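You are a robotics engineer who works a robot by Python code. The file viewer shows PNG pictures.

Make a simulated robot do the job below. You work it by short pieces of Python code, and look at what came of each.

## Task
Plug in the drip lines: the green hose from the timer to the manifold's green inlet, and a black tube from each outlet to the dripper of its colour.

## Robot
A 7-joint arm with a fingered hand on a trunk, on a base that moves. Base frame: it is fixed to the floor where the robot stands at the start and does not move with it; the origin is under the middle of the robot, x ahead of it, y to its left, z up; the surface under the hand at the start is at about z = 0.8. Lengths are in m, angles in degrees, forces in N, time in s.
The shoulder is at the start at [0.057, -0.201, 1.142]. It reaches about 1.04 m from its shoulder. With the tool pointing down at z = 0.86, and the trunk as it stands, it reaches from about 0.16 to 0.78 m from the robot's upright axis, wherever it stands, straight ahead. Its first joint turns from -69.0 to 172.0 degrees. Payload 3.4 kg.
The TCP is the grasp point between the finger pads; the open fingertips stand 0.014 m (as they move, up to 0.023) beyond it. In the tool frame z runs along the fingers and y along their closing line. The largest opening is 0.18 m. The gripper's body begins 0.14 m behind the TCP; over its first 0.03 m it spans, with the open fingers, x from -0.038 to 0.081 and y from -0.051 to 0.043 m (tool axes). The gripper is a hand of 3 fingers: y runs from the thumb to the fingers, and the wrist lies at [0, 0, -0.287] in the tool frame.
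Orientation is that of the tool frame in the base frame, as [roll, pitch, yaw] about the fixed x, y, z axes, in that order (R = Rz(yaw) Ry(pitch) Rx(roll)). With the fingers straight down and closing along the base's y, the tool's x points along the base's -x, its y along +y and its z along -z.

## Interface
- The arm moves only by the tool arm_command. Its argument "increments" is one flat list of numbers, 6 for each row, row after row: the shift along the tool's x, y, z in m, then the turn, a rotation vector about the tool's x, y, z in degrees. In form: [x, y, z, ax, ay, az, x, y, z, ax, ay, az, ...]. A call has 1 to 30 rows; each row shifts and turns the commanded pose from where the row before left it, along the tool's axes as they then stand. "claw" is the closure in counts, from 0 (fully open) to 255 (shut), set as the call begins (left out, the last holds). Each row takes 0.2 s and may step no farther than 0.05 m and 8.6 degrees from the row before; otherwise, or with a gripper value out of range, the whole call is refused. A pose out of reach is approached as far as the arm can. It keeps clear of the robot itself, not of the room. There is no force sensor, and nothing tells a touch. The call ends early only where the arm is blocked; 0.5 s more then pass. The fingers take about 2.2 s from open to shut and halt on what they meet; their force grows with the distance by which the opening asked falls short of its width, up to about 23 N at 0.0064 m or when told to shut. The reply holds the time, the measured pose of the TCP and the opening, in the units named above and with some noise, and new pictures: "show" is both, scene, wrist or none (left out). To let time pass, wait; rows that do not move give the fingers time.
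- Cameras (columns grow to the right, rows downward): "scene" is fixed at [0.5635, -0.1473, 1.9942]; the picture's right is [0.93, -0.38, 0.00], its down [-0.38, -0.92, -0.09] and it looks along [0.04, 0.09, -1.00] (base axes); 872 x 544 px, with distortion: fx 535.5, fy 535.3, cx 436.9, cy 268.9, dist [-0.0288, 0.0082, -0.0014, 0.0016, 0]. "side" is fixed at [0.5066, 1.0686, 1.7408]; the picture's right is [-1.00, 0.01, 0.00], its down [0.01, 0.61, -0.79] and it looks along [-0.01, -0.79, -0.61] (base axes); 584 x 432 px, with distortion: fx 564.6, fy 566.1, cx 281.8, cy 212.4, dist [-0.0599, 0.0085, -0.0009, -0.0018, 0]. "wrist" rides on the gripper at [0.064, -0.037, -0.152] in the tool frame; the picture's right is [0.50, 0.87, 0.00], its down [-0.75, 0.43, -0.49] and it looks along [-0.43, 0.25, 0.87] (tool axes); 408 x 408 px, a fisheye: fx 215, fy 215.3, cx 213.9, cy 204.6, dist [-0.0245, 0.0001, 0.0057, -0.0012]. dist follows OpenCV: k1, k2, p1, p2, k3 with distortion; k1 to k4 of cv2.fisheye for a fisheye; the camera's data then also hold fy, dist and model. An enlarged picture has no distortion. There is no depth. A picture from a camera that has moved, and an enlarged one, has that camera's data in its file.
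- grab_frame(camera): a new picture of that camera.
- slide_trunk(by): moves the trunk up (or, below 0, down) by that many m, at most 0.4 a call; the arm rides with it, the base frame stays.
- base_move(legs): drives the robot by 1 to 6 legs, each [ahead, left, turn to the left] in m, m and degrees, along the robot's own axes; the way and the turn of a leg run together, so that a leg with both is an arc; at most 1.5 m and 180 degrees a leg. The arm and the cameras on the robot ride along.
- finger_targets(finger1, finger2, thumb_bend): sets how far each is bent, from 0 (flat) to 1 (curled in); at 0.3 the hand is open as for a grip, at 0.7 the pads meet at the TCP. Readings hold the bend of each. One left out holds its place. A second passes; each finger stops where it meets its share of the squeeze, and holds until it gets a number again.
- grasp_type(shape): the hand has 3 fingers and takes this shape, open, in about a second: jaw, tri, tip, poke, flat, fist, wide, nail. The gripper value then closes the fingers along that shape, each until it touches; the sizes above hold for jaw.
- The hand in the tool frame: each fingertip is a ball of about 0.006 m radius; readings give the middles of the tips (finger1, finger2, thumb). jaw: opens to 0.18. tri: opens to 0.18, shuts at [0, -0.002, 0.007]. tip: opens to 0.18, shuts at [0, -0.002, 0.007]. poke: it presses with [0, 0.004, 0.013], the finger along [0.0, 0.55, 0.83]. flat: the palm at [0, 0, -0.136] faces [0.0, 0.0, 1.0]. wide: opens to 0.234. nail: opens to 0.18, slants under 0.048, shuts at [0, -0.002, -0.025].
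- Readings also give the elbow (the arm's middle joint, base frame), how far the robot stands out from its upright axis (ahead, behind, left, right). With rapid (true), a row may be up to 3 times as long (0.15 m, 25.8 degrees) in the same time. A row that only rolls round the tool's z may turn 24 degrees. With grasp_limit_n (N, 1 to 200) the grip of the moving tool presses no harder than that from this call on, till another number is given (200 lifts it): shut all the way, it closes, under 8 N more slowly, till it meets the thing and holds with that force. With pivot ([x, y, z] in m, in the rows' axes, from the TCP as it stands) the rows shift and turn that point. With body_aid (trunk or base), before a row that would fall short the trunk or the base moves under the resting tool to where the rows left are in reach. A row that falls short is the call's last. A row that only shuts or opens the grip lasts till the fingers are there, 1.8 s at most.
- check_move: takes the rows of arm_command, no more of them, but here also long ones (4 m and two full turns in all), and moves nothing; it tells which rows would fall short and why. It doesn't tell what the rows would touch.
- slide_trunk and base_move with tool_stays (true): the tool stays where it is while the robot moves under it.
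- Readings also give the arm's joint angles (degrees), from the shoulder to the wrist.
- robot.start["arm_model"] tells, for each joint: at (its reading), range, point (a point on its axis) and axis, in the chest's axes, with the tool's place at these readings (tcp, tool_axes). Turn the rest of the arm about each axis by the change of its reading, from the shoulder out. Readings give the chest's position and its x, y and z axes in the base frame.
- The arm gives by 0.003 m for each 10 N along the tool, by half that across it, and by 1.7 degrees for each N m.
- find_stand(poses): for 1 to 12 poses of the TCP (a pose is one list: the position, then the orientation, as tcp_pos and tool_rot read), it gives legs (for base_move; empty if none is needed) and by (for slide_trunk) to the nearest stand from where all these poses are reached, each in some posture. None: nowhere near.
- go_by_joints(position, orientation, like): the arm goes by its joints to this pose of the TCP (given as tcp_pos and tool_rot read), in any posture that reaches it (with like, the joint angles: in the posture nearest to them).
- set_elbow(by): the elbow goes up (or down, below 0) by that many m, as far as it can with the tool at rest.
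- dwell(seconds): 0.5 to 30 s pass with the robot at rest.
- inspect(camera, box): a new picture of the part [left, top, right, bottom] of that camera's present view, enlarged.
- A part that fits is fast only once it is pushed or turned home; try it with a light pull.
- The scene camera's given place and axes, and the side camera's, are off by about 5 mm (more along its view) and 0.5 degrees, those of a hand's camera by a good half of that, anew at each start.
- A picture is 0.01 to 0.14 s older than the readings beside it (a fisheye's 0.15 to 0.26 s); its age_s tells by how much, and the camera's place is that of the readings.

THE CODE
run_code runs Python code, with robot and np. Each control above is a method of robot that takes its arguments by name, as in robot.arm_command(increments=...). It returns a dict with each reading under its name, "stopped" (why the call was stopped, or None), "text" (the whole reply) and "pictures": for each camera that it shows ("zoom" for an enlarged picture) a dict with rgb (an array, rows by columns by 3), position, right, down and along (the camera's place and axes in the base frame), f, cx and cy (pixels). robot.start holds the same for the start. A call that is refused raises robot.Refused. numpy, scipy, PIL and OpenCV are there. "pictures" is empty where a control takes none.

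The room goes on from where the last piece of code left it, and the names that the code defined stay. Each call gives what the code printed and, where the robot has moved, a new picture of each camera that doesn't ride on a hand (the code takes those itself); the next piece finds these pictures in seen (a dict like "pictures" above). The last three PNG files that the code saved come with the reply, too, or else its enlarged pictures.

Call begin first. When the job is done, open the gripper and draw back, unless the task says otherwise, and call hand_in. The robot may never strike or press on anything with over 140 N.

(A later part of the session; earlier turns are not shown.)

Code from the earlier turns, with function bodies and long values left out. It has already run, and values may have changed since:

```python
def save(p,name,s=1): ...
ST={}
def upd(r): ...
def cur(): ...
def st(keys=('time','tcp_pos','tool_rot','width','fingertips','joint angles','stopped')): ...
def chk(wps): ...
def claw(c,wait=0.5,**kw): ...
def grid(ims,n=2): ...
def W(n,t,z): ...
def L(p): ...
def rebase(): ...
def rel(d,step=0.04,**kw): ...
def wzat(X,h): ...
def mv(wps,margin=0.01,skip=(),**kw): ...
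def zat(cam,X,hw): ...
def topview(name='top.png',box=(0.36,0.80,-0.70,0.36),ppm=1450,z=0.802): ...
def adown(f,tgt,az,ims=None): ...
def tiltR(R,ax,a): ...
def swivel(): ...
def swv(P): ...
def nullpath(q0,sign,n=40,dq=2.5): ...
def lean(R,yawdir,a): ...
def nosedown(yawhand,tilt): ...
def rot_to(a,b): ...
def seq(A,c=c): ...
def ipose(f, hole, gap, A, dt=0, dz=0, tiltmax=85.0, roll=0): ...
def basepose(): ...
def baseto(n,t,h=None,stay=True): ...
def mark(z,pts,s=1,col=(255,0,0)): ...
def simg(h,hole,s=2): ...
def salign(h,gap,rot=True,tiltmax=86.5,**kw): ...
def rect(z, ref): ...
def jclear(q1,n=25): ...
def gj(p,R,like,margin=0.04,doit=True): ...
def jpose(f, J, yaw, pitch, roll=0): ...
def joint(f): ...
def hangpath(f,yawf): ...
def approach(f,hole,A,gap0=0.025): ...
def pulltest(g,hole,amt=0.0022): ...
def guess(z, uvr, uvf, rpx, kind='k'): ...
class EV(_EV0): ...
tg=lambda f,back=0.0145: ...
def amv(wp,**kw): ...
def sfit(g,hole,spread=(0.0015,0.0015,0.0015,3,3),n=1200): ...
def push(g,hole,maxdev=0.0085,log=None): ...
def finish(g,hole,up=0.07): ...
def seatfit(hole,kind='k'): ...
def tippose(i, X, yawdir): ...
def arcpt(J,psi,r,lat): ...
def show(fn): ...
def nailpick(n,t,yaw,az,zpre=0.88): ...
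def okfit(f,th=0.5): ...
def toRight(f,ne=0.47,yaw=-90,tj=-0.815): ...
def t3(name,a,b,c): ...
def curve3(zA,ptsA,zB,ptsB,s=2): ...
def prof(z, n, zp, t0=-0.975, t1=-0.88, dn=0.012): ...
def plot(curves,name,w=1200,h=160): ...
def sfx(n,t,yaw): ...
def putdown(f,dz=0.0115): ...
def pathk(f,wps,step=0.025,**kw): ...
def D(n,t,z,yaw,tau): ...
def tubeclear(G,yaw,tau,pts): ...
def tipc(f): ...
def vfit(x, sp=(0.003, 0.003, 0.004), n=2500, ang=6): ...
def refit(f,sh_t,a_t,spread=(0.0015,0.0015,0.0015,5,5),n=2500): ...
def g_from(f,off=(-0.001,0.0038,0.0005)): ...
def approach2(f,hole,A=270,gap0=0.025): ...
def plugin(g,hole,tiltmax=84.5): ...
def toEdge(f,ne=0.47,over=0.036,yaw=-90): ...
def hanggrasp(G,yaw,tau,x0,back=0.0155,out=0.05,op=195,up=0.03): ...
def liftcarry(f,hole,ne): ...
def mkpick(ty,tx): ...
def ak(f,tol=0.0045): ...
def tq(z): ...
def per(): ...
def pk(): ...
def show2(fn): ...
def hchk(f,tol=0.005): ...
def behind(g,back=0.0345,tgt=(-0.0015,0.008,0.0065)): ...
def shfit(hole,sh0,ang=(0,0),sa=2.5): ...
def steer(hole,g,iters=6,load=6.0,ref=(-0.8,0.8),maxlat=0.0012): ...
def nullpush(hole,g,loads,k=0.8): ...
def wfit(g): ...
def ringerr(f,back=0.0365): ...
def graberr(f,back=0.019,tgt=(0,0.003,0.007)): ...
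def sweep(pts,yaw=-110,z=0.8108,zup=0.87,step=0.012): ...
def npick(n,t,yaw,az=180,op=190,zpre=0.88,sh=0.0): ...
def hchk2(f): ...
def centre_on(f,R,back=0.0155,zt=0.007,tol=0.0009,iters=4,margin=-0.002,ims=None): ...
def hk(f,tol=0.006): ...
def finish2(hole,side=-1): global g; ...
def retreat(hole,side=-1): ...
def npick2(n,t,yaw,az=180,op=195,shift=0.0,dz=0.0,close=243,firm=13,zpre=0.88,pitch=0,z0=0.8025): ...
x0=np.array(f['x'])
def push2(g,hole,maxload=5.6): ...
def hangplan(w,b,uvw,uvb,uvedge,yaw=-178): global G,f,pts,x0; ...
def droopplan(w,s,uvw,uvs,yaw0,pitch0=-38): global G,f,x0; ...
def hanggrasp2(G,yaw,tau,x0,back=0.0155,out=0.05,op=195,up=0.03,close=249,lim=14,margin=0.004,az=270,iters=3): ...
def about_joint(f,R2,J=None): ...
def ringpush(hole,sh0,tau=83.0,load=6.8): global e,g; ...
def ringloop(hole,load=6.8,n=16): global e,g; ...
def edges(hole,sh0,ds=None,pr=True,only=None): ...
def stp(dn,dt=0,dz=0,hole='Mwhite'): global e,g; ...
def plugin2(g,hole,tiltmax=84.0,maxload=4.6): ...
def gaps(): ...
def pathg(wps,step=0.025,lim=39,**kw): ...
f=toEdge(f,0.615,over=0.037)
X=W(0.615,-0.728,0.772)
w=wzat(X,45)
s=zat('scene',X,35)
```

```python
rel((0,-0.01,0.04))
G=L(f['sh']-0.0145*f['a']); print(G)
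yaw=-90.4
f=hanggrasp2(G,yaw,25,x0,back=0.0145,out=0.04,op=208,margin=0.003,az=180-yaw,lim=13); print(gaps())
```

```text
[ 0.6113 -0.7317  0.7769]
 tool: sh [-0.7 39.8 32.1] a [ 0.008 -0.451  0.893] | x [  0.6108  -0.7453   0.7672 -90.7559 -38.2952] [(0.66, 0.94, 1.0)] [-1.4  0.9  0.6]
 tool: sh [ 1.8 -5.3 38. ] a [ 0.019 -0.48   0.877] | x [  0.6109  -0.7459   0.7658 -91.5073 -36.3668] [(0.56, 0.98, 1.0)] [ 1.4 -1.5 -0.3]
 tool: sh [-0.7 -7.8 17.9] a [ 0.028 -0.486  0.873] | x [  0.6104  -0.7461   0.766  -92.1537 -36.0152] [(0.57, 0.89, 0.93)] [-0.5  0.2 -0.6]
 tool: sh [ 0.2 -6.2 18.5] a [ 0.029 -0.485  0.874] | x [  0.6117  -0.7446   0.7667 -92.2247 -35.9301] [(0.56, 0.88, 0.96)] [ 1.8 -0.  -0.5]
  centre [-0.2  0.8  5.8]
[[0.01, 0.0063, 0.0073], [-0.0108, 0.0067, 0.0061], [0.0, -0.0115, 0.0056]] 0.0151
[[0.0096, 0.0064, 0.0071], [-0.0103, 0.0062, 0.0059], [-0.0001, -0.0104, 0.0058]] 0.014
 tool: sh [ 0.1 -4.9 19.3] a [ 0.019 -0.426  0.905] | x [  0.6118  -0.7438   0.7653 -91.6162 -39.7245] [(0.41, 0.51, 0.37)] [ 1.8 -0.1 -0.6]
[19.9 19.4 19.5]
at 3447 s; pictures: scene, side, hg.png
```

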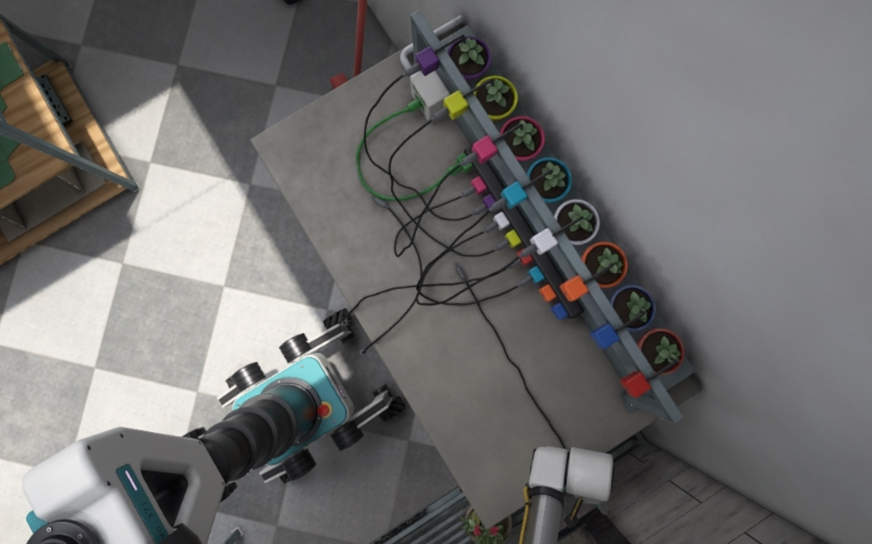

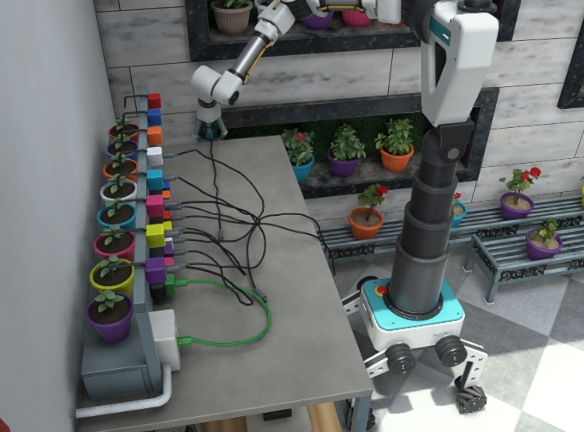

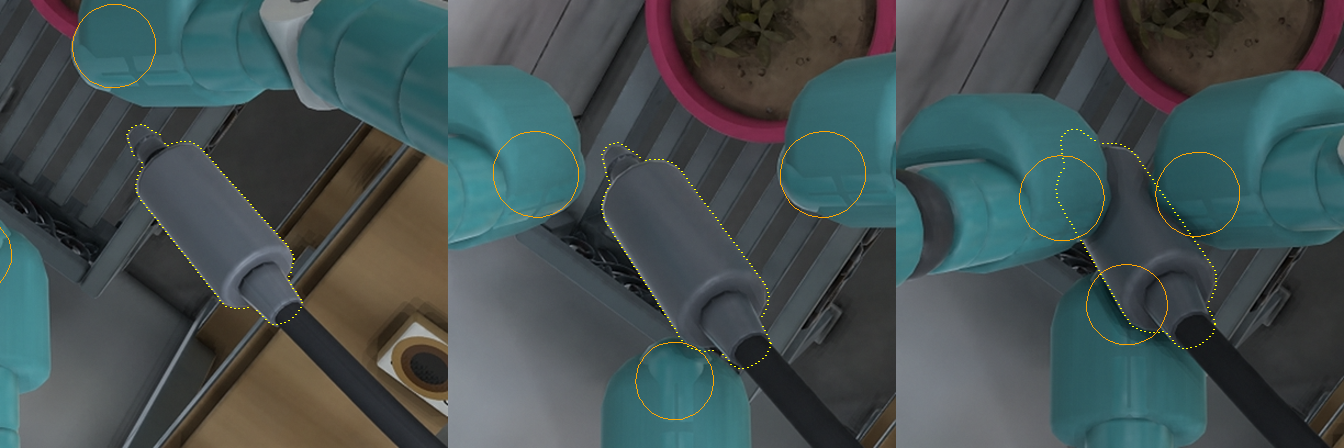

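```python
pathk(f,[D(0.612,-0.737,0.81,-90,15),D(0.612,-0.73,0.865,-88,18)],margin=-0.004)
print({k:v for k,v in ST.items() if k not in ('text','pictures')})
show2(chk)
print([j.get('range') for j in robot.start['arm_model']['joints']] if 'joints' in robot.start['arm_model'] else robot.start['arm_model'])
```

```text
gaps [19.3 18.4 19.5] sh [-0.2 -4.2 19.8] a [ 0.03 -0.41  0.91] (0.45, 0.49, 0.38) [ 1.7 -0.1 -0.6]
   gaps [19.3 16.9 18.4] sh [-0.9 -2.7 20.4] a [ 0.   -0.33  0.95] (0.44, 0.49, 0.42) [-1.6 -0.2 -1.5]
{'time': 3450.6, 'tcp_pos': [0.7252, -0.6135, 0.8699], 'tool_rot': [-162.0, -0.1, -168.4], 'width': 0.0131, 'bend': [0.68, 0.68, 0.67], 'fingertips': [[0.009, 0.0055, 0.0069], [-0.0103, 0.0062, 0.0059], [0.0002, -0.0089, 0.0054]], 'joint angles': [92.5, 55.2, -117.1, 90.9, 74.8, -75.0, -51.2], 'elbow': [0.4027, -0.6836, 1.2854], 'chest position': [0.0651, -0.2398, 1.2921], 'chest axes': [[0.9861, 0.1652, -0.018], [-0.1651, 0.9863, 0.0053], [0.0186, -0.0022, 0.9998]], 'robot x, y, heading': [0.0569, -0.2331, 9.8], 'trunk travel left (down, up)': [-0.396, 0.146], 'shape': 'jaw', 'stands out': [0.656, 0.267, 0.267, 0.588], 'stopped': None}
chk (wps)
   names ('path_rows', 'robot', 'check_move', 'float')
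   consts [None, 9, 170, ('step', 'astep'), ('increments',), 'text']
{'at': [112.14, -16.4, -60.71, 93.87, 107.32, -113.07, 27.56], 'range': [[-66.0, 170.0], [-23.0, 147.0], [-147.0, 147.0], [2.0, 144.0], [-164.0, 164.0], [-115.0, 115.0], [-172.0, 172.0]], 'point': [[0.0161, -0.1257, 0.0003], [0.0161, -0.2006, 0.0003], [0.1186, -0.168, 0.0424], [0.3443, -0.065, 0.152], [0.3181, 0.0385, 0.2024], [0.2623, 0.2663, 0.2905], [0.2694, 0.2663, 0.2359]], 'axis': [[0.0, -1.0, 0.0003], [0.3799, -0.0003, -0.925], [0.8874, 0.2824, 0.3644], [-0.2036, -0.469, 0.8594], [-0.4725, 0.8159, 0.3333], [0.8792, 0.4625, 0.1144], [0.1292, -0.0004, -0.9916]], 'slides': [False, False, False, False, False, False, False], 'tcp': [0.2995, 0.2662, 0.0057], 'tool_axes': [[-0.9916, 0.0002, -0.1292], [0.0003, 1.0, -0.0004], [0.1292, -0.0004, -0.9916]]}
at 3451 s; pictures: scene, side, k.png
```

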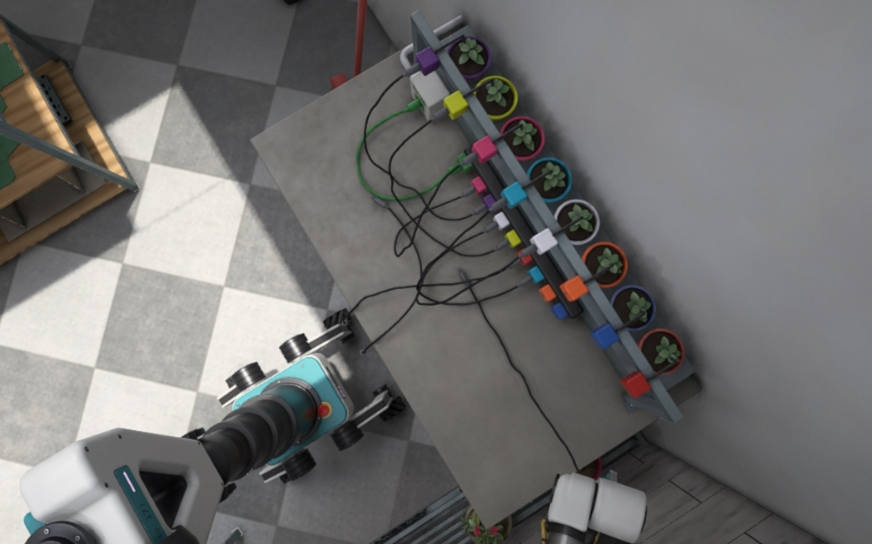

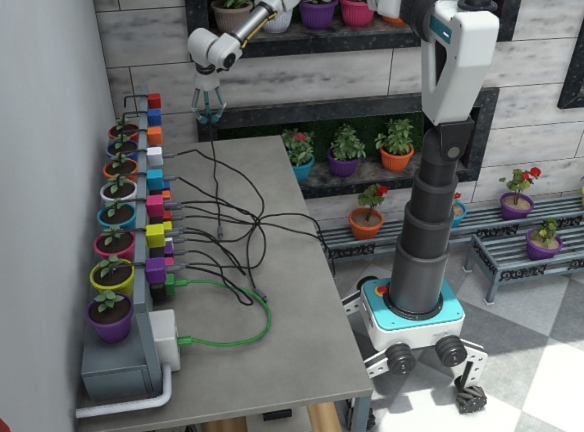

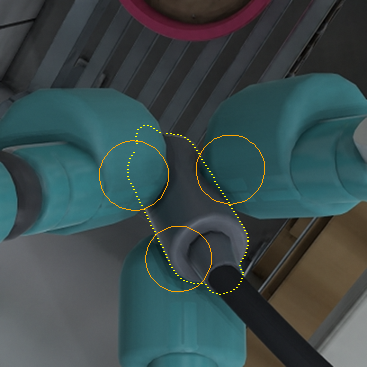

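```python
pathk(f,[D(0.60,-0.71,0.95,-85,24),D(0.58,-0.68,1.04,-72,40)])
baseto(-0.22,-0.27,0,stay=True); print(gaps(),ST['joint angles'])
pathk(f,[D(0.54,-0.63,1.13,-48,58),D(0.48,-0.58,1.22,-25,70)]); print(ST['joint angles'])
```

```text
gaps [17.7 16.8 18.4] sh [-1.1 -2.2 21.2] a [ 0.01 -0.27  0.96] (0.41, 0.52, 0.47) [-0.9 -0.5  0.6]
   gaps [17.9 16.4 18.4] sh [-1.4 -0.9 21.6] a [ 0.01 -0.2   0.98] (0.47, 0.47, 0.49) [-0.4  0.6 -0.4]
 base [-0.219 -0.268 -0.413] None tool moved [ 0.002  -0.0009  0.0013]
[18.2 17.3 18.9] [95.9, 23.2, -115.4, 56.4, 67.7, -84.5, -70.6]
   gaps [19.3 17.6 18.9] sh [-1.5 -1.6 22.2] a [-0.01 -0.12  0.99] (0.49, 0.54, 0.51) [-2.  -1.4  0.2]
   gaps [19.3 16.7 18.4] sh [-1.9 -2.1 22.8] a [-0.02 -0.17  0.99] (0.46, 0.61, 0.52) [-2.4 -2.1 -2. ]
[114.9, 53.6, -124.1, 126.3, 22.5, -85.7, -70.6]
at 3471 s; pictures: scene, side, k.png
```

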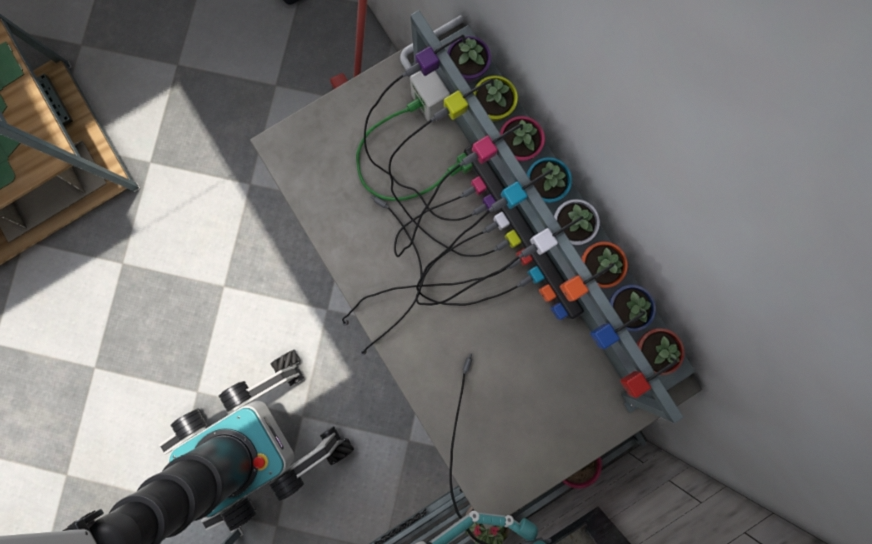

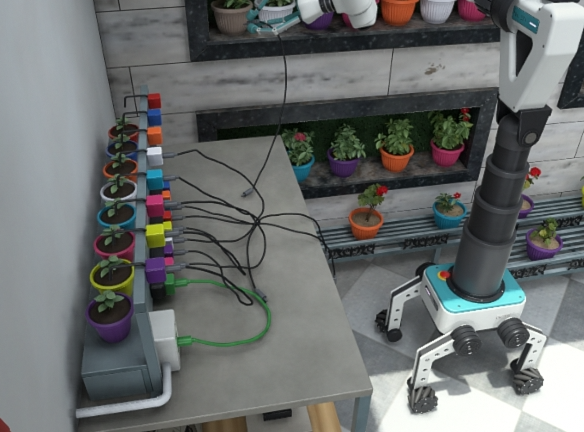

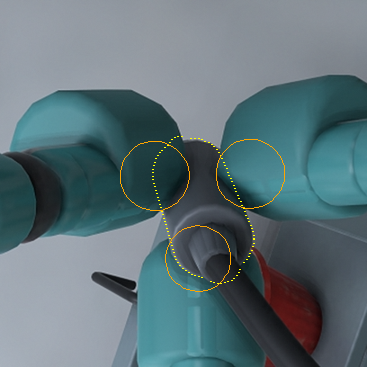

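```python
upd(robot.slide_trunk(by=0.12)); rebase(); print(L(cur()[0]),gaps())
for wps in ([D(0.40,-0.58,1.34,-45,70),D(0.31,-0.56,1.33,-62,70)],[D(0.40,-0.58,1.34,-45,70),D(0.31,-0.56,1.33,-62,70),D(0.32,-0.52,1.10,-60,66)]):
    print(chk(wps))
```

```text
[ 0.4716 -0.5784  1.3414] [18.1 16.7 18.5]
every row is in reach
fingertips at the last pose, as now bent (base frame): [[0.393, -0.501, 1.326], [0.407, -0.49, 1.325], [0.403, -0.5, 1.34]]
every row is in reach
fingertips at the last pose, as now bent (base frame): [[0.396, -0.461, 1.096], [0.41, -0.449, 1.095], [0.406, -0.46, 1.11]]
at 3476 s; pictures: scene, side
```

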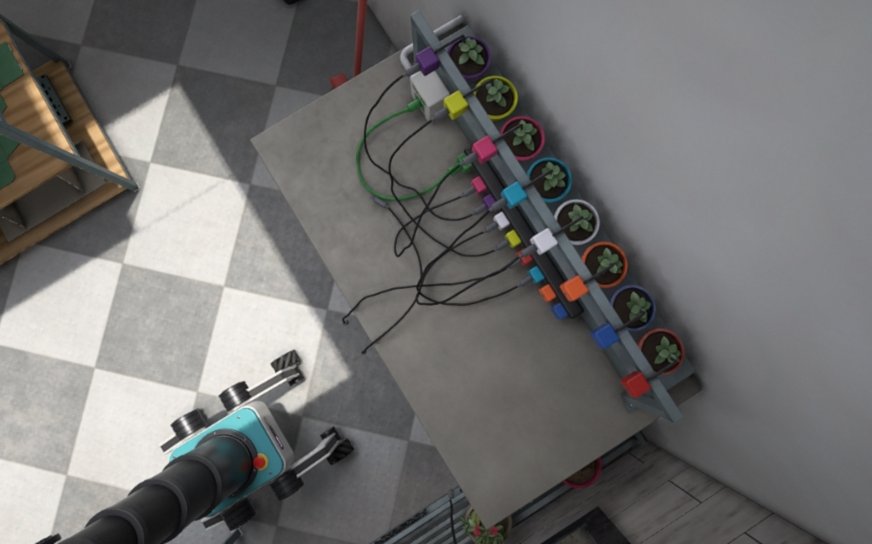

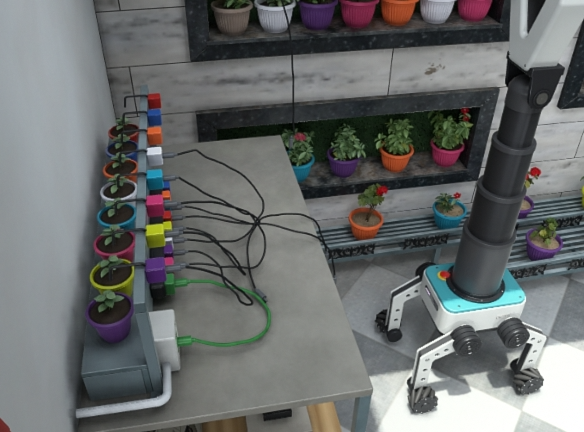

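```python
upd(robot.dwell(seconds=2)); hk(f)
pathk(f,[D(0.40,-0.57,1.36,-45,70),D(0.31,-0.54,1.35,-62,70)],step=0.015); upd(robot.dwell(seconds=2))
b=zat('side',W(0.33,-0.53,0.85),70); save(b,'b1.png')
```

```text
gaps [18.1 16.7 18.5] sh [-1.8 -1.7 22.7] a [-0.01 -0.19  0.98] (0.47, 0.61, 0.5) [ 0.1 -0.5  0.5]
   gaps [18.1 16.7 18.5] sh [-2.1 -1.7 23.4] a [-0.02 -0.18  0.98] (0.48, 0.61, 0.49) [ 2.3 -0.7  0.6]
   gaps [18.1 16.7 18.5] sh [-2.1 -1.5 23.2] a [-0.   -0.17  0.98] (0.44, 0.58, 0.48) [ 0.9 -0.2 -0.1]
at 3491 s; pictures: scene, side, k.png, b1.png
```

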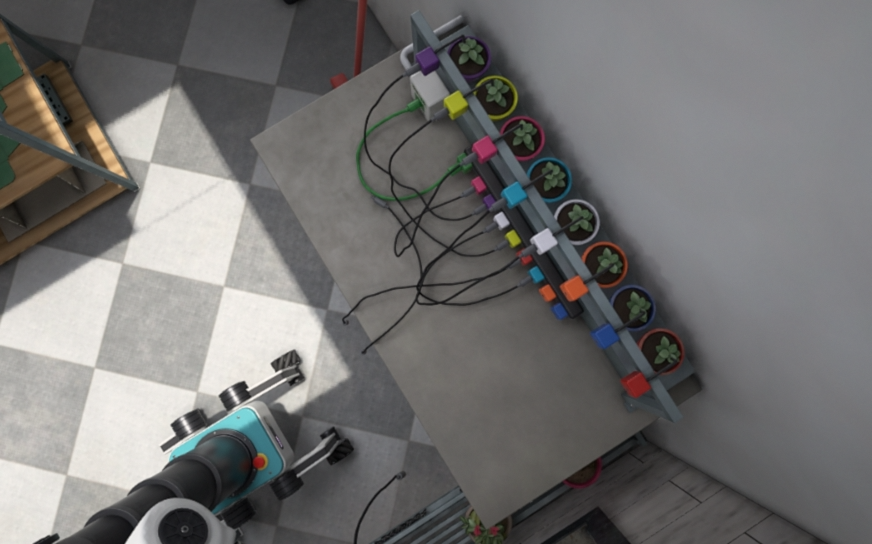

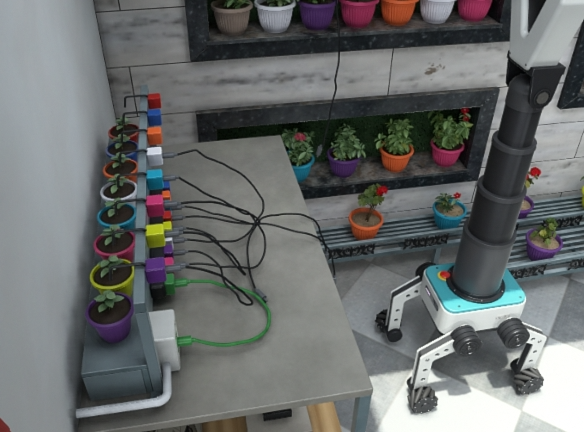

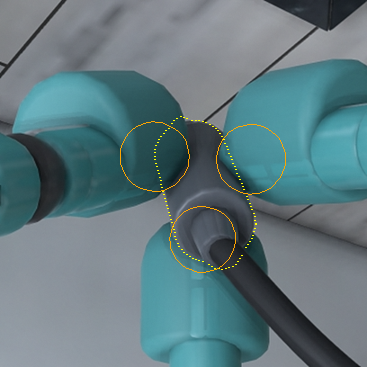

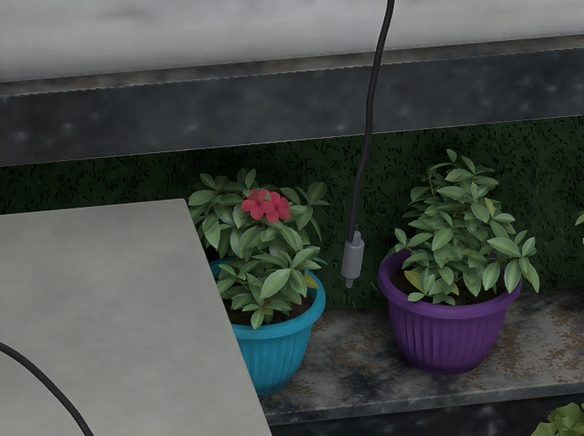

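```python
upd(robot.slide_trunk(by=-0.12)); rebase(); print(L(cur()[0]),gaps(),ST['joint angles'],ST['chest position'])
pathk(f,[D(0.325,-0.54,1.08,-60,66),D(0.42,-0.53,0.98,-42,66),D(0.52,-0.50,0.92,-25,68)],step=0.02); print(ST['joint angles'])
baseto(-0.10,-0.226,0,stay=True); print(gaps(),ST['joint angles'])
```

```text
[ 0.3071 -0.534   1.2333] [19.6 17.9 18.5] [133.2, 21.9, -129.6, 132.9, 80.6, -115.4, -24.1] [-0.163, -0.3069, 1.2931]
   gaps [19.6 17.9 18.5] sh [-1.9 -1.3 23.3] a [-0.02 -0.18  0.98] (0.46, 0.6, 0.45) [-0.7 -0.5  1.7]
   gaps [18.9 17.9 18.2] sh [-2.  -0.9 23.8] a [-0.02 -0.18  0.98] (0.47, 0.61, 0.48) [0.7 0.8 0.7]
   gaps [18.9 17.9 18.2] sh [-2.2 -1.2 23.6] a [-0.05 -0.16  0.99] (0.47, 0.62, 0.5) [ 0.7 -0.4  0.2]
[89.1, 29.6, -136.5, 100.1, 10.2, -82.0, -43.7]
 base [-0.096 -0.228 -0.613] None tool moved [ 0.0035 -0.0007 -0.0011]
[20.1 17.9 19.1] [88.1, 41.0, -141.5, 119.1, -0.5, -93.9, -40.6]
at 3512 s; pictures: scene, side, k.png
```

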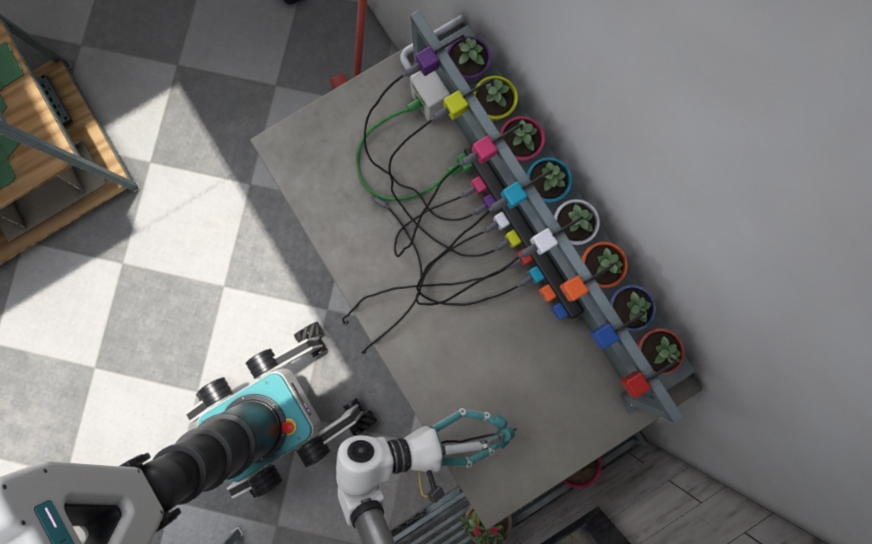

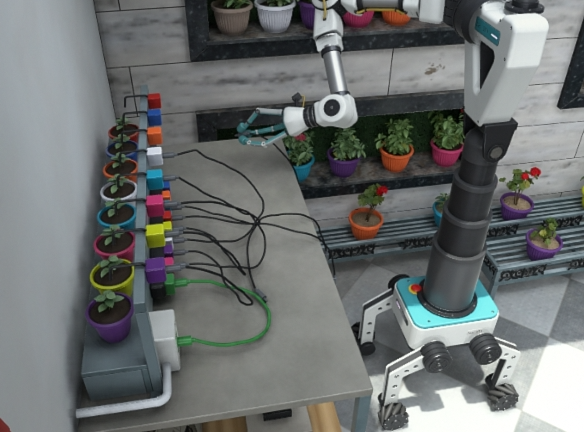

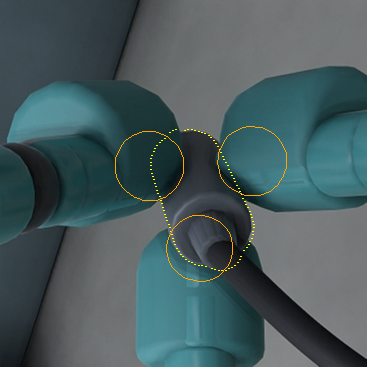

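```python
pathk(f,[D(0.61,-0.44,0.885,-12,73),D(0.66,-0.385,0.865,-3,77)],step=0.02); print(ST['joint angles'])
if abs(ST['joint angles'][2])>130:
    upd(robot.set_elbow(by=-0.08)); rebase(); print(ST['joint angles'],gaps())
g=approach2(f,'Mblue'); save(grid(simg(g,'Mblue')),'a5.png')
```

```text
gaps [20.1 17.9 19.1] sh [-2.1 -1.3 23.3] a [-0.03 -0.18  0.98] (0.46, 0.6, 0.45) [ 1.6  1.2 -0.2]
   gaps [20.1 17.9 19.1] sh [-1.8 -1.3 23.4] a [-0.02 -0.16  0.99] (0.5, 0.57, 0.5) [-0.1  0.8  1. ]
[68.5, 33.7, -122.2, 85.0, -27.1, -65.5, -47.2]
 tool: sh [-1.9 -1.4 23.6] a [-0.029 -0.164  0.986] | x [ 0.6767 -0.3848  0.8636 -1.0545 -3.5942] [(0.5, 0.53, 0.5)] [-0.1  0.8  1. ]
  tip [-29.4  -2.2  -0.1] sh [-40.9  -2.6   0.7] ang [ 2.1 -3.8] tool [-0.7  3.4 21.1] [(0.48, 0.59, 0.61), (0.34, 0.49, 0.51)] dev [-1.3 -0.1 -0.1]
at 3525 s; pictures: scene, side, k.png, a5.png
```

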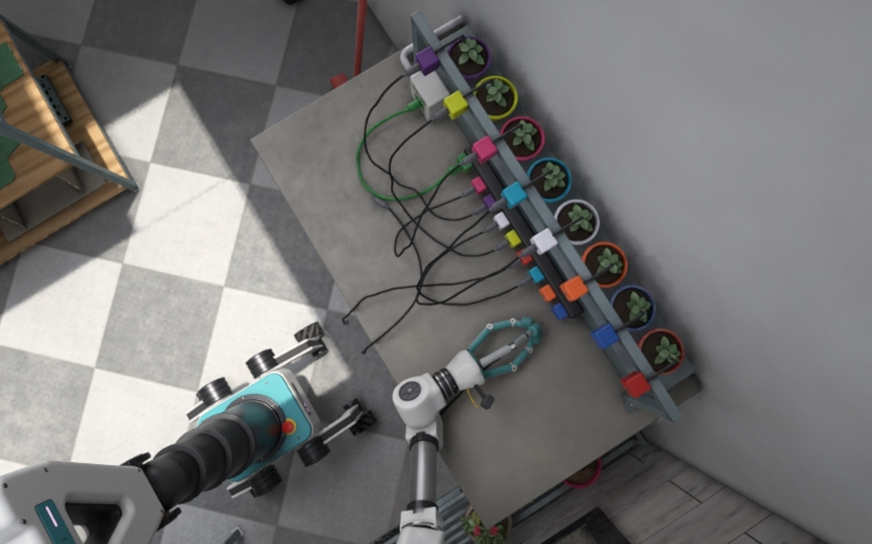

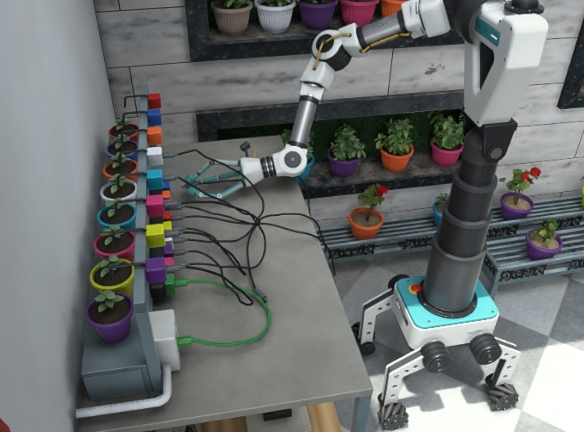

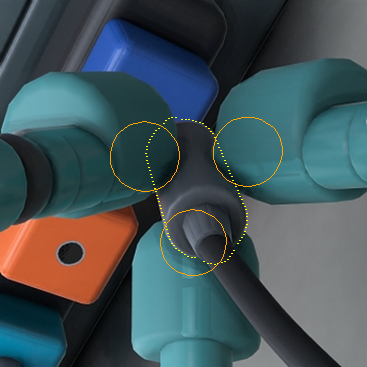

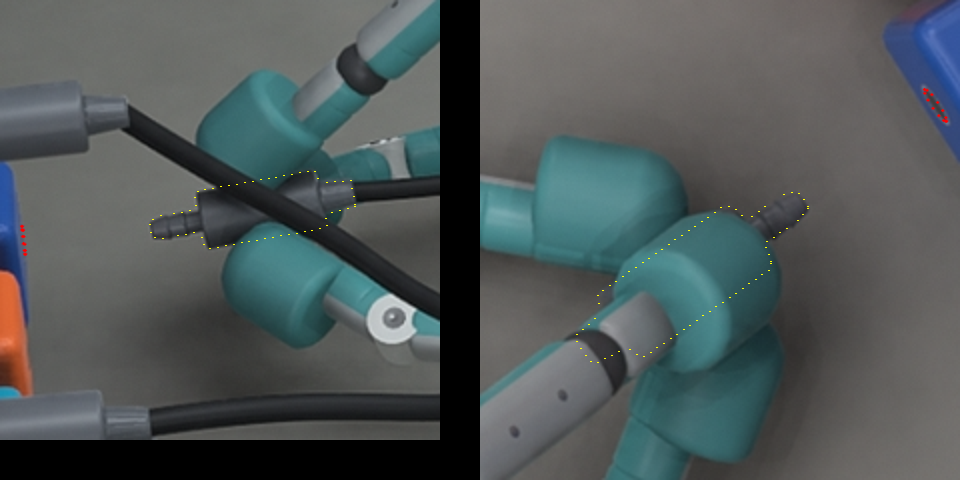

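```python
g=plugin2(g,'Mblue'); print(gaps())
```

```text
tip [-12.    0.5  -0.4] sh [-23.6   0.3  -0.7] ang [1.2 1.5] tool [-1.1  4.  21.9] [(0.5, 0.65, 0.64), (0.32, 0.48, 0.51)] dev [-2.1 -0.2 -0.3]
  tip [-2.8 -0.4 -0.7] sh [-14.4  -0.8  -1. ] ang [1.7 1.3] tool [-0.7  3.9 20.2] [(0.53, 0.61, 0.57), (0.32, 0.49, 0.45)] dev [-0.2 -0.5 -1.2]
  tip [-0.8 -1.  -0.3] sh [-12.4  -1.4  -0.6] ang [1.9 1.3] tool [-0.4  4.1 21. ] [(0.52, 0.62, 0.57), (0.32, 0.5, 0.42)] dev [-1.5 -1.  -1.1]
  tip [ 1.6 -0.1  0.9] sh [-9.9 -0.6  0.8] ang [2.9 0.3] tool [-0.8  4.5 20. ] [(0.5, 0.64, 0.53), (0.3, 0.48, 0.42)] dev [-0.5 -1.3  0.4]
  tip [3.5 0.9 0.9] sh [-8.1  0.4  0.7] ang [2.5 0.6] tool [-0.4  3.7 20.5] [(0.47, 0.6, 0.54), (0.28, 0.49, 0.44)] dev [-1.4 -0.9  0.1]
  tip [4.5 0.7 0.4] sh [-7.1  0.3  0.1] ang [1.9 1.6] tool [-0.1  3.2 20.8] [(0.44, 0.6, 0.54), (0.33, 0.48, 0.4)] dev [-2.9 -0.7 -0.5]
  tip [6.5 1.1 0.8] sh [-5.1  0.7  0.5] ang [2.1 1.6] tool [-0.3  2.8 20.4] [(0.44, 0.57, 0.53), (0.31, 0.49, 0.42)] dev [-2.8 -0.7 -0.8]
  tip [7.3 0.9 0.4] sh [-4.3  0.5  0.1] ang [2.2 1.4] tool [-0.5  3.3 19.4] [(0.42, 0.57, 0.54), (0.31, 0.48, 0.42)] dev [-3.1 -1.2 -0.7]
  tip [7.6 0.9 0.2] sh [-3.9  0.3  0. ] ang [2.6 0.8] tool [-1.4  4.1 18.8] [(0.42, 0.62, 0.55), (0.29, 0.48, 0.4)] dev [-4.4 -2.4 -0.3]
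  tip [ 8.1  0.5 -0.5] sh [-3.5 -0.1 -0.6] ang [2.9 0.4] tool [-1.1  3.9 19.2] [(0.42, 0.61, 0.55), (0.27, 0.48, 0.35)] dev [-5.7 -2.7 -1.3]
[17.9 18.  16.6]
at 3546 s; pictures: scene, side, a.png
```

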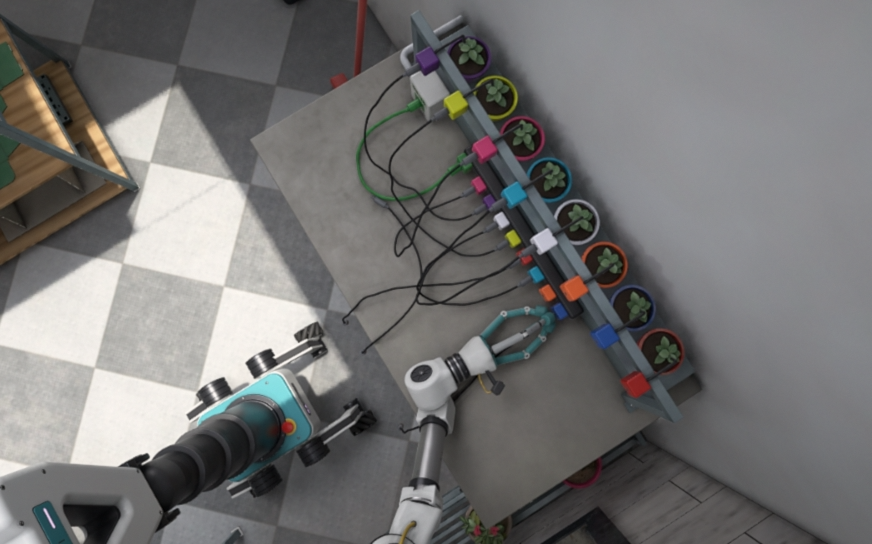

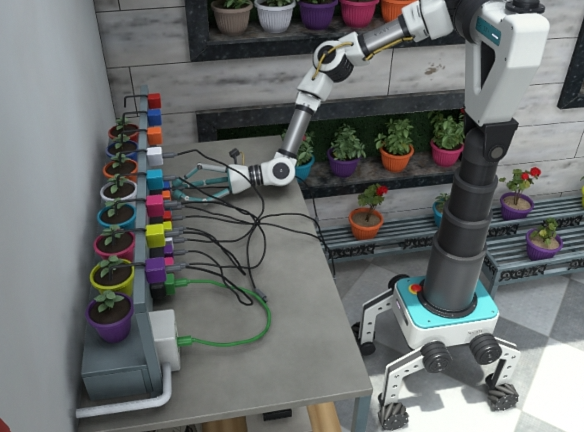

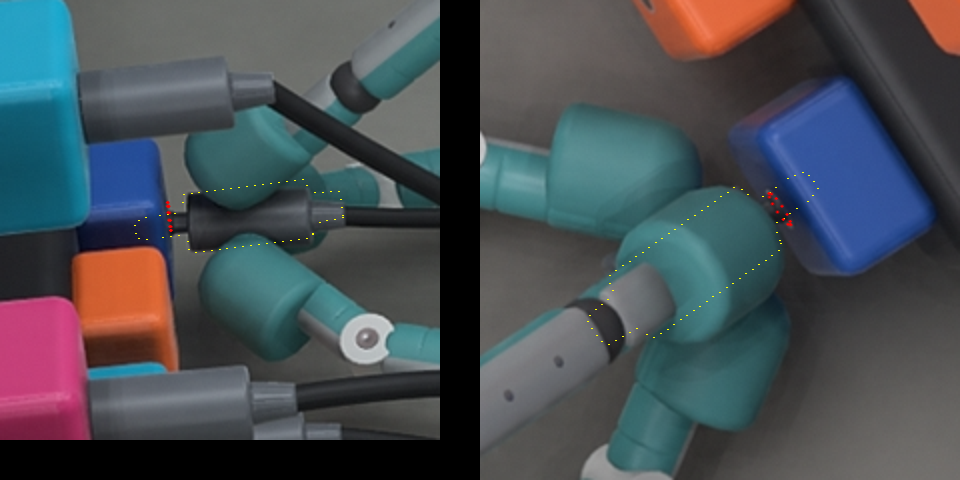

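```python
g=ringpush('Mblue',-0.0044); save(grid(simg(g,'Mblue')),'a6.png')
```

```text
tip [7.3 0.1 0.3] sh [-4.3 -0.   0.1] ang [0.4 1. ] tool [ 1.8  3.4 19.2] [(0.46, 0.76, 0.71), (0.28, 0.49, 0.42)] dev [-0.6  0.2 -1.1]
  tip [ 7.  -0.5 -0.1] sh [-4.6 -0.3 -0.1] ang [-0.8  0.4] tool [-1.6 -0.  45.4] [(0.52, 0.74, 0.86), (0.38, 0.8, 0.65)] dev [-1.3 -1.4 -0.7]
  ring err [ 0.4 -0.1 -0.2]
  tip [ 7.1 -0.3  0.3] sh [-4.5 -0.5  0.3] ang [0.9 0.3] tool [-0.3  1.6 42. ] [(0.5, 0.72, 0.7), (0.37, 0.78, 0.64)] dev [ 0.1 -0.3  0.9]
  tip [ 6.9 -0.4  0.6] sh [-4.7 -0.5  0.4] ang [0.5 0.8] tool [ 0.2  1.  40.9] [(0.49, 0.7, 0.68), (0.37, 0.76, 0.6)] dev [-1.3  0.3  0.3]
  tip [ 6.9 -0.4  0.4] sh [-4.7 -0.4  0.2] ang [-0.1  0.8] tool [-0.3  1.3 38.8] [(0.48, 0.71, 0.66), (0.38, 0.73, 0.6)] dev [-1.3 -0.1  0.2]
  tip [ 7.  -0.3  0.6] sh [-4.6 -0.3  0.2] ang [-0.   2.1] tool [-0.4  0.5 37.8] [(0.48, 0.69, 0.66), (0.37, 0.69, 0.58)] dev [-2.6 -0.2 -0.7]
  tip [ 7.6 -0.3  0.4] sh [-4.  -0.2 -0.1] ang [-0.3  2.3] tool [-0.4  0.8 38. ] [(0.48, 0.63, 0.65), (0.34, 0.69, 0.58)] dev [-4.3 -0.4 -1.5]
  tip [ 7.9 -0.3  0.2] sh [-3.7 -0.2  0.1] ang [-0.5  0.5] tool [-0.1  1.8 37. ] [(0.46, 0.62, 0.64), (0.34, 0.68, 0.57)] dev [-5.   0.3 -2. ]
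  tip [11.8 -0.6  0.2] sh [ 0.2 -0.4  0.2] ang [-1.1 -0.1] tool [ 0.4  1.8 37.3] [(0.48, 0.65, 0.65), (0.35, 0.66, 0.58)] dev [-3.3  0.1 -1.3]
  tip [12.  -0.3 -0. ] sh [ 0.4 -0.3  0.1] ang [-0.2 -0.5] tool [ 0.2  2.2 38.9] [(0.49, 0.64, 0.65), (0.36, 0.67, 0.58)] dev [-6.8  0.3 -0.6]
at 3576 s; pictures: scene, side, a6.png
```

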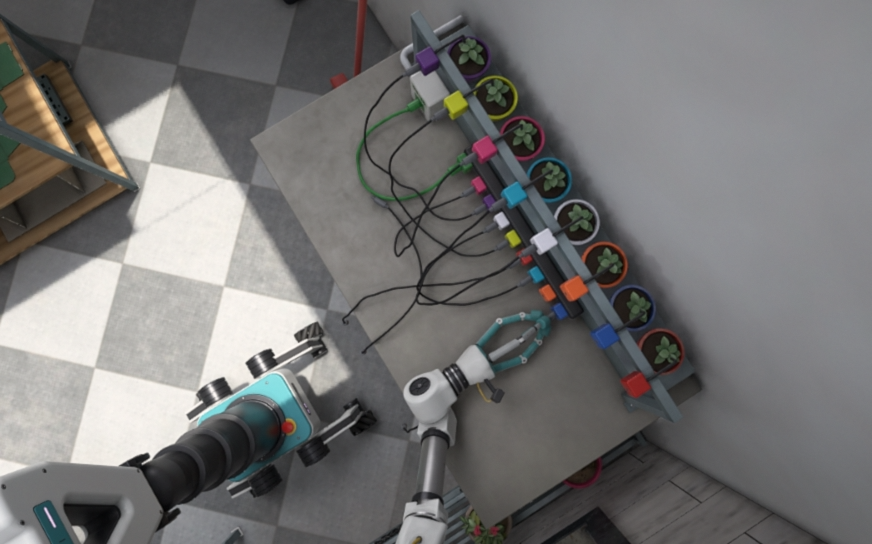

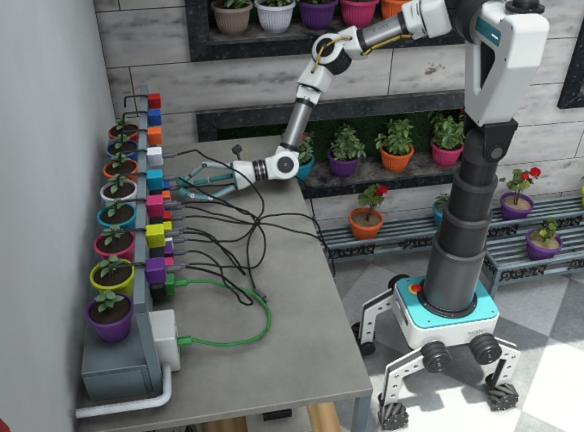

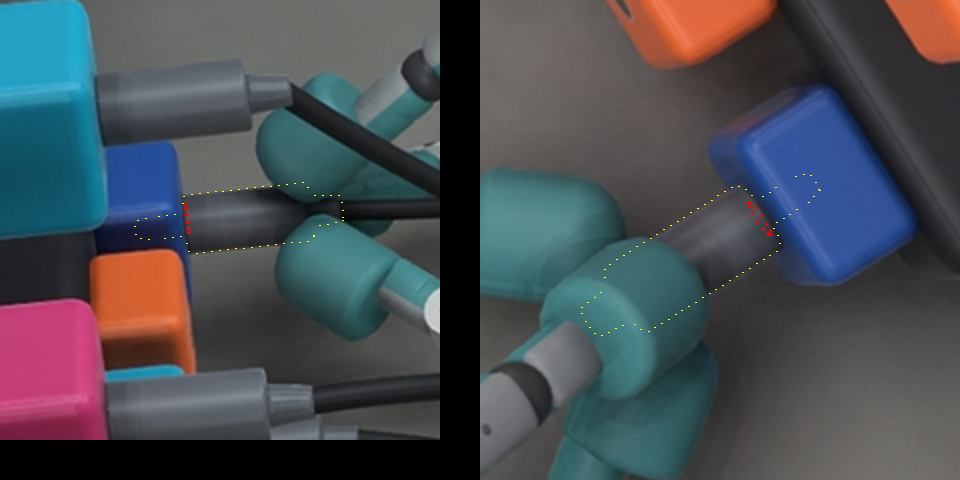

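```python
finish2('Mblue',side=0)
```

```text
tip [12.3 -0.3  0.2] sh [ 0.7 -0.4  0.2] ang [ 0.1 -0.1] tool [-0.4  1.9 39.5] [(0.52, 0.76, 0.73), (0.36, 0.68, 0.6)] dev [ 0.6 -0.6 -0.5]
  tip [13.  -0.3 -0. ] sh [ 1.4 -0.3 -0.1] ang [-0.  0.] tool [-0.4  3.1 29.4] [(0.48, 0.64, 0.62), (0.32, 0.51, 0.54)] dev [ 2.6 -0.4  0.4]
seat Mblue [ 1.1 -0.8  0.4] [ 0.6 -0.7] [(0.56, 0.79, 1.0), (0.44, 0.87, 1.0)]
at 3596 s; pictures: scene, side, 6780_zoom.png, 6787_zoom.png, 6788_zoom.png
```

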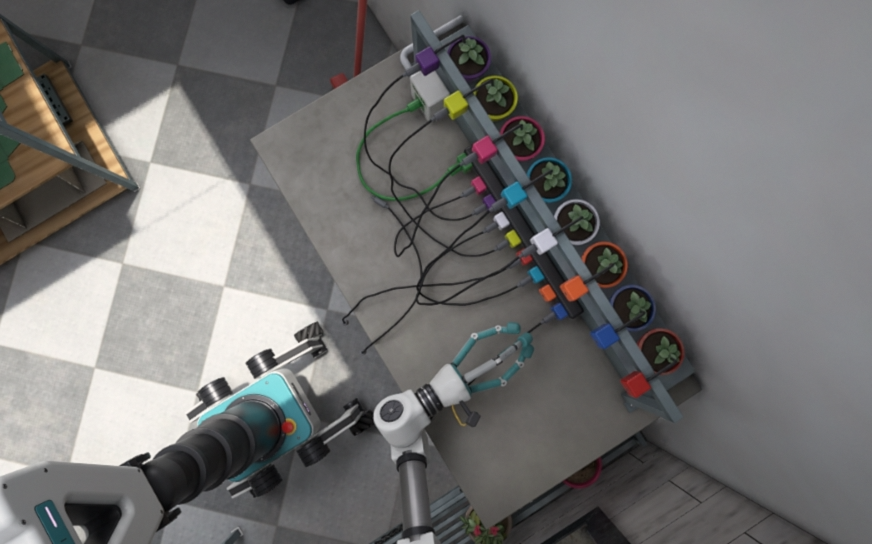

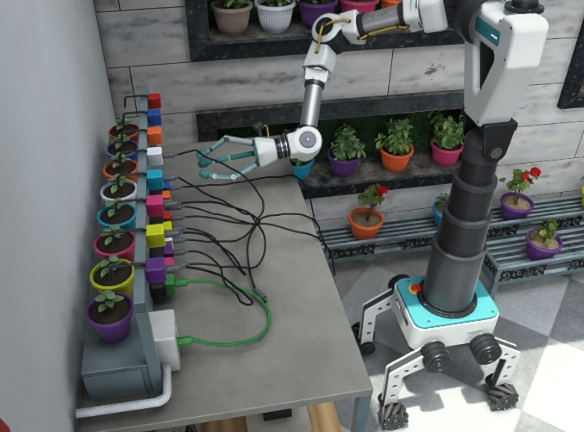

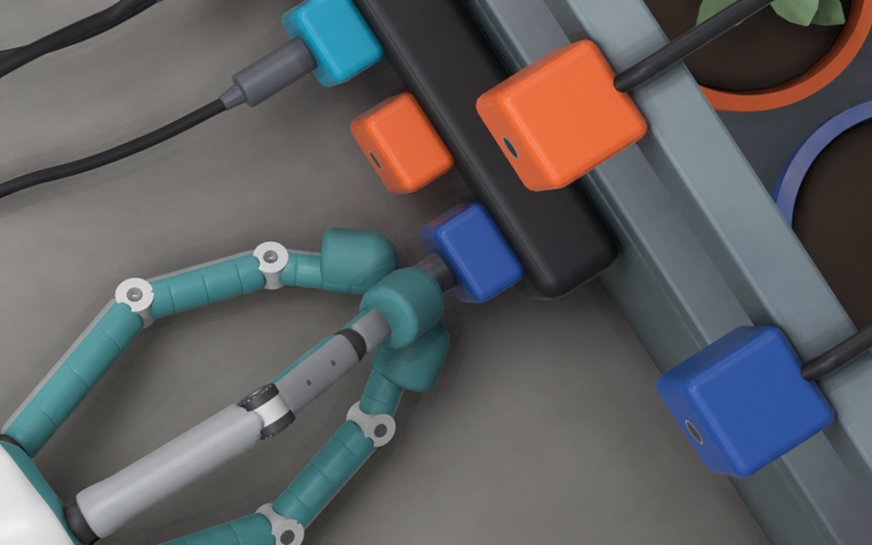

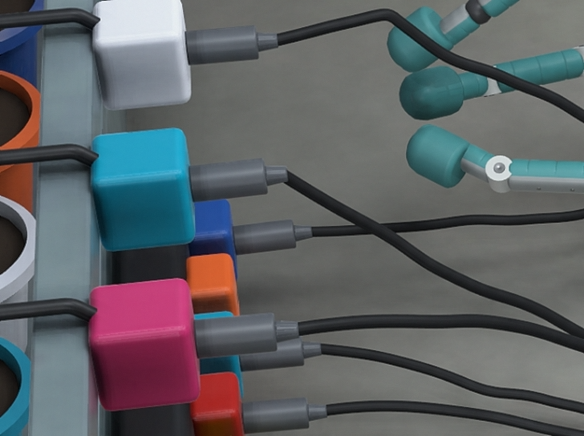

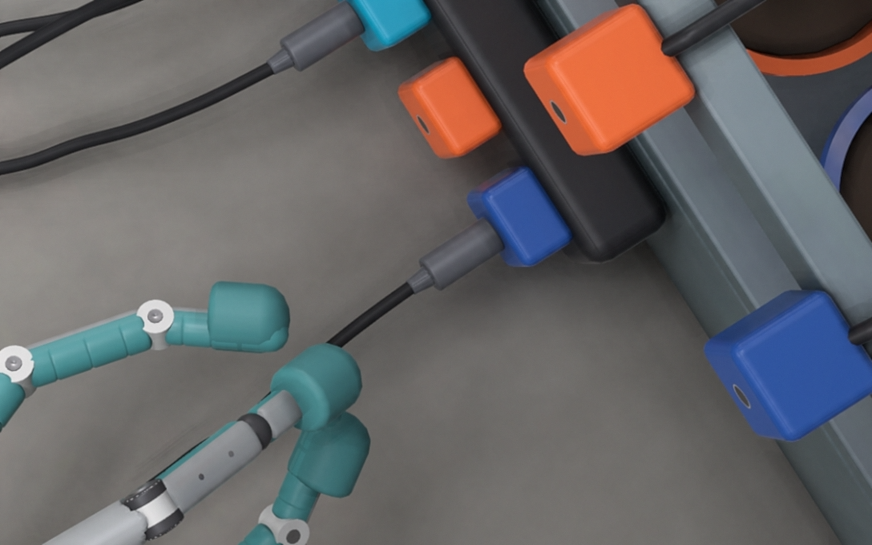

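```python
mv([D(0.60,-0.43,0.95,-20,68),D(0.52,-0.47,0.97,-60,38),D(0.42,-0.50,0.97,-100,8)])
topview('top.png',(0.25,0.80,-0.65,0.20),1400)
baseto(-0.19,-0.06,0,stay=True)
claw(190,0.8,grasp_limit_n=200)
mv([D(0.32,-0.42,0.95,-135,0),D(0.24,-0.28,0.88,-178,-10),D(0.24,-0.235,0.78,-178,-10)])
st()
X=W(0.345,-0.22,0.68)
w=wzat(X,60); s=zat('scene',X,40); b=zat('side',X,40)
save(grid([s,w,b]),'g13.png')
```

```text
base [-0.195 -0.059 -0.013] None tool moved [-0.0007  0.0007  0.0019]
{'time': 3615.5, 'tcp_pos': [0.2761, -0.1913, 0.7856], 'tool_rot': [169.8, 0.2, 101.6], 'width': 0.0448, 'fingertips': [[0.025, 0.0161, 0.0068], [-0.0246, 0.0147, 0.0085], [0.0002, -0.0287, 0.0067]], 'joint angles': [56.8, 55.1, -95.4, 130.0, 42.7, -76.7, 80.2], 'stopped': None}
at 3617 s; pictures: scene, side, top.png, g13.png
```

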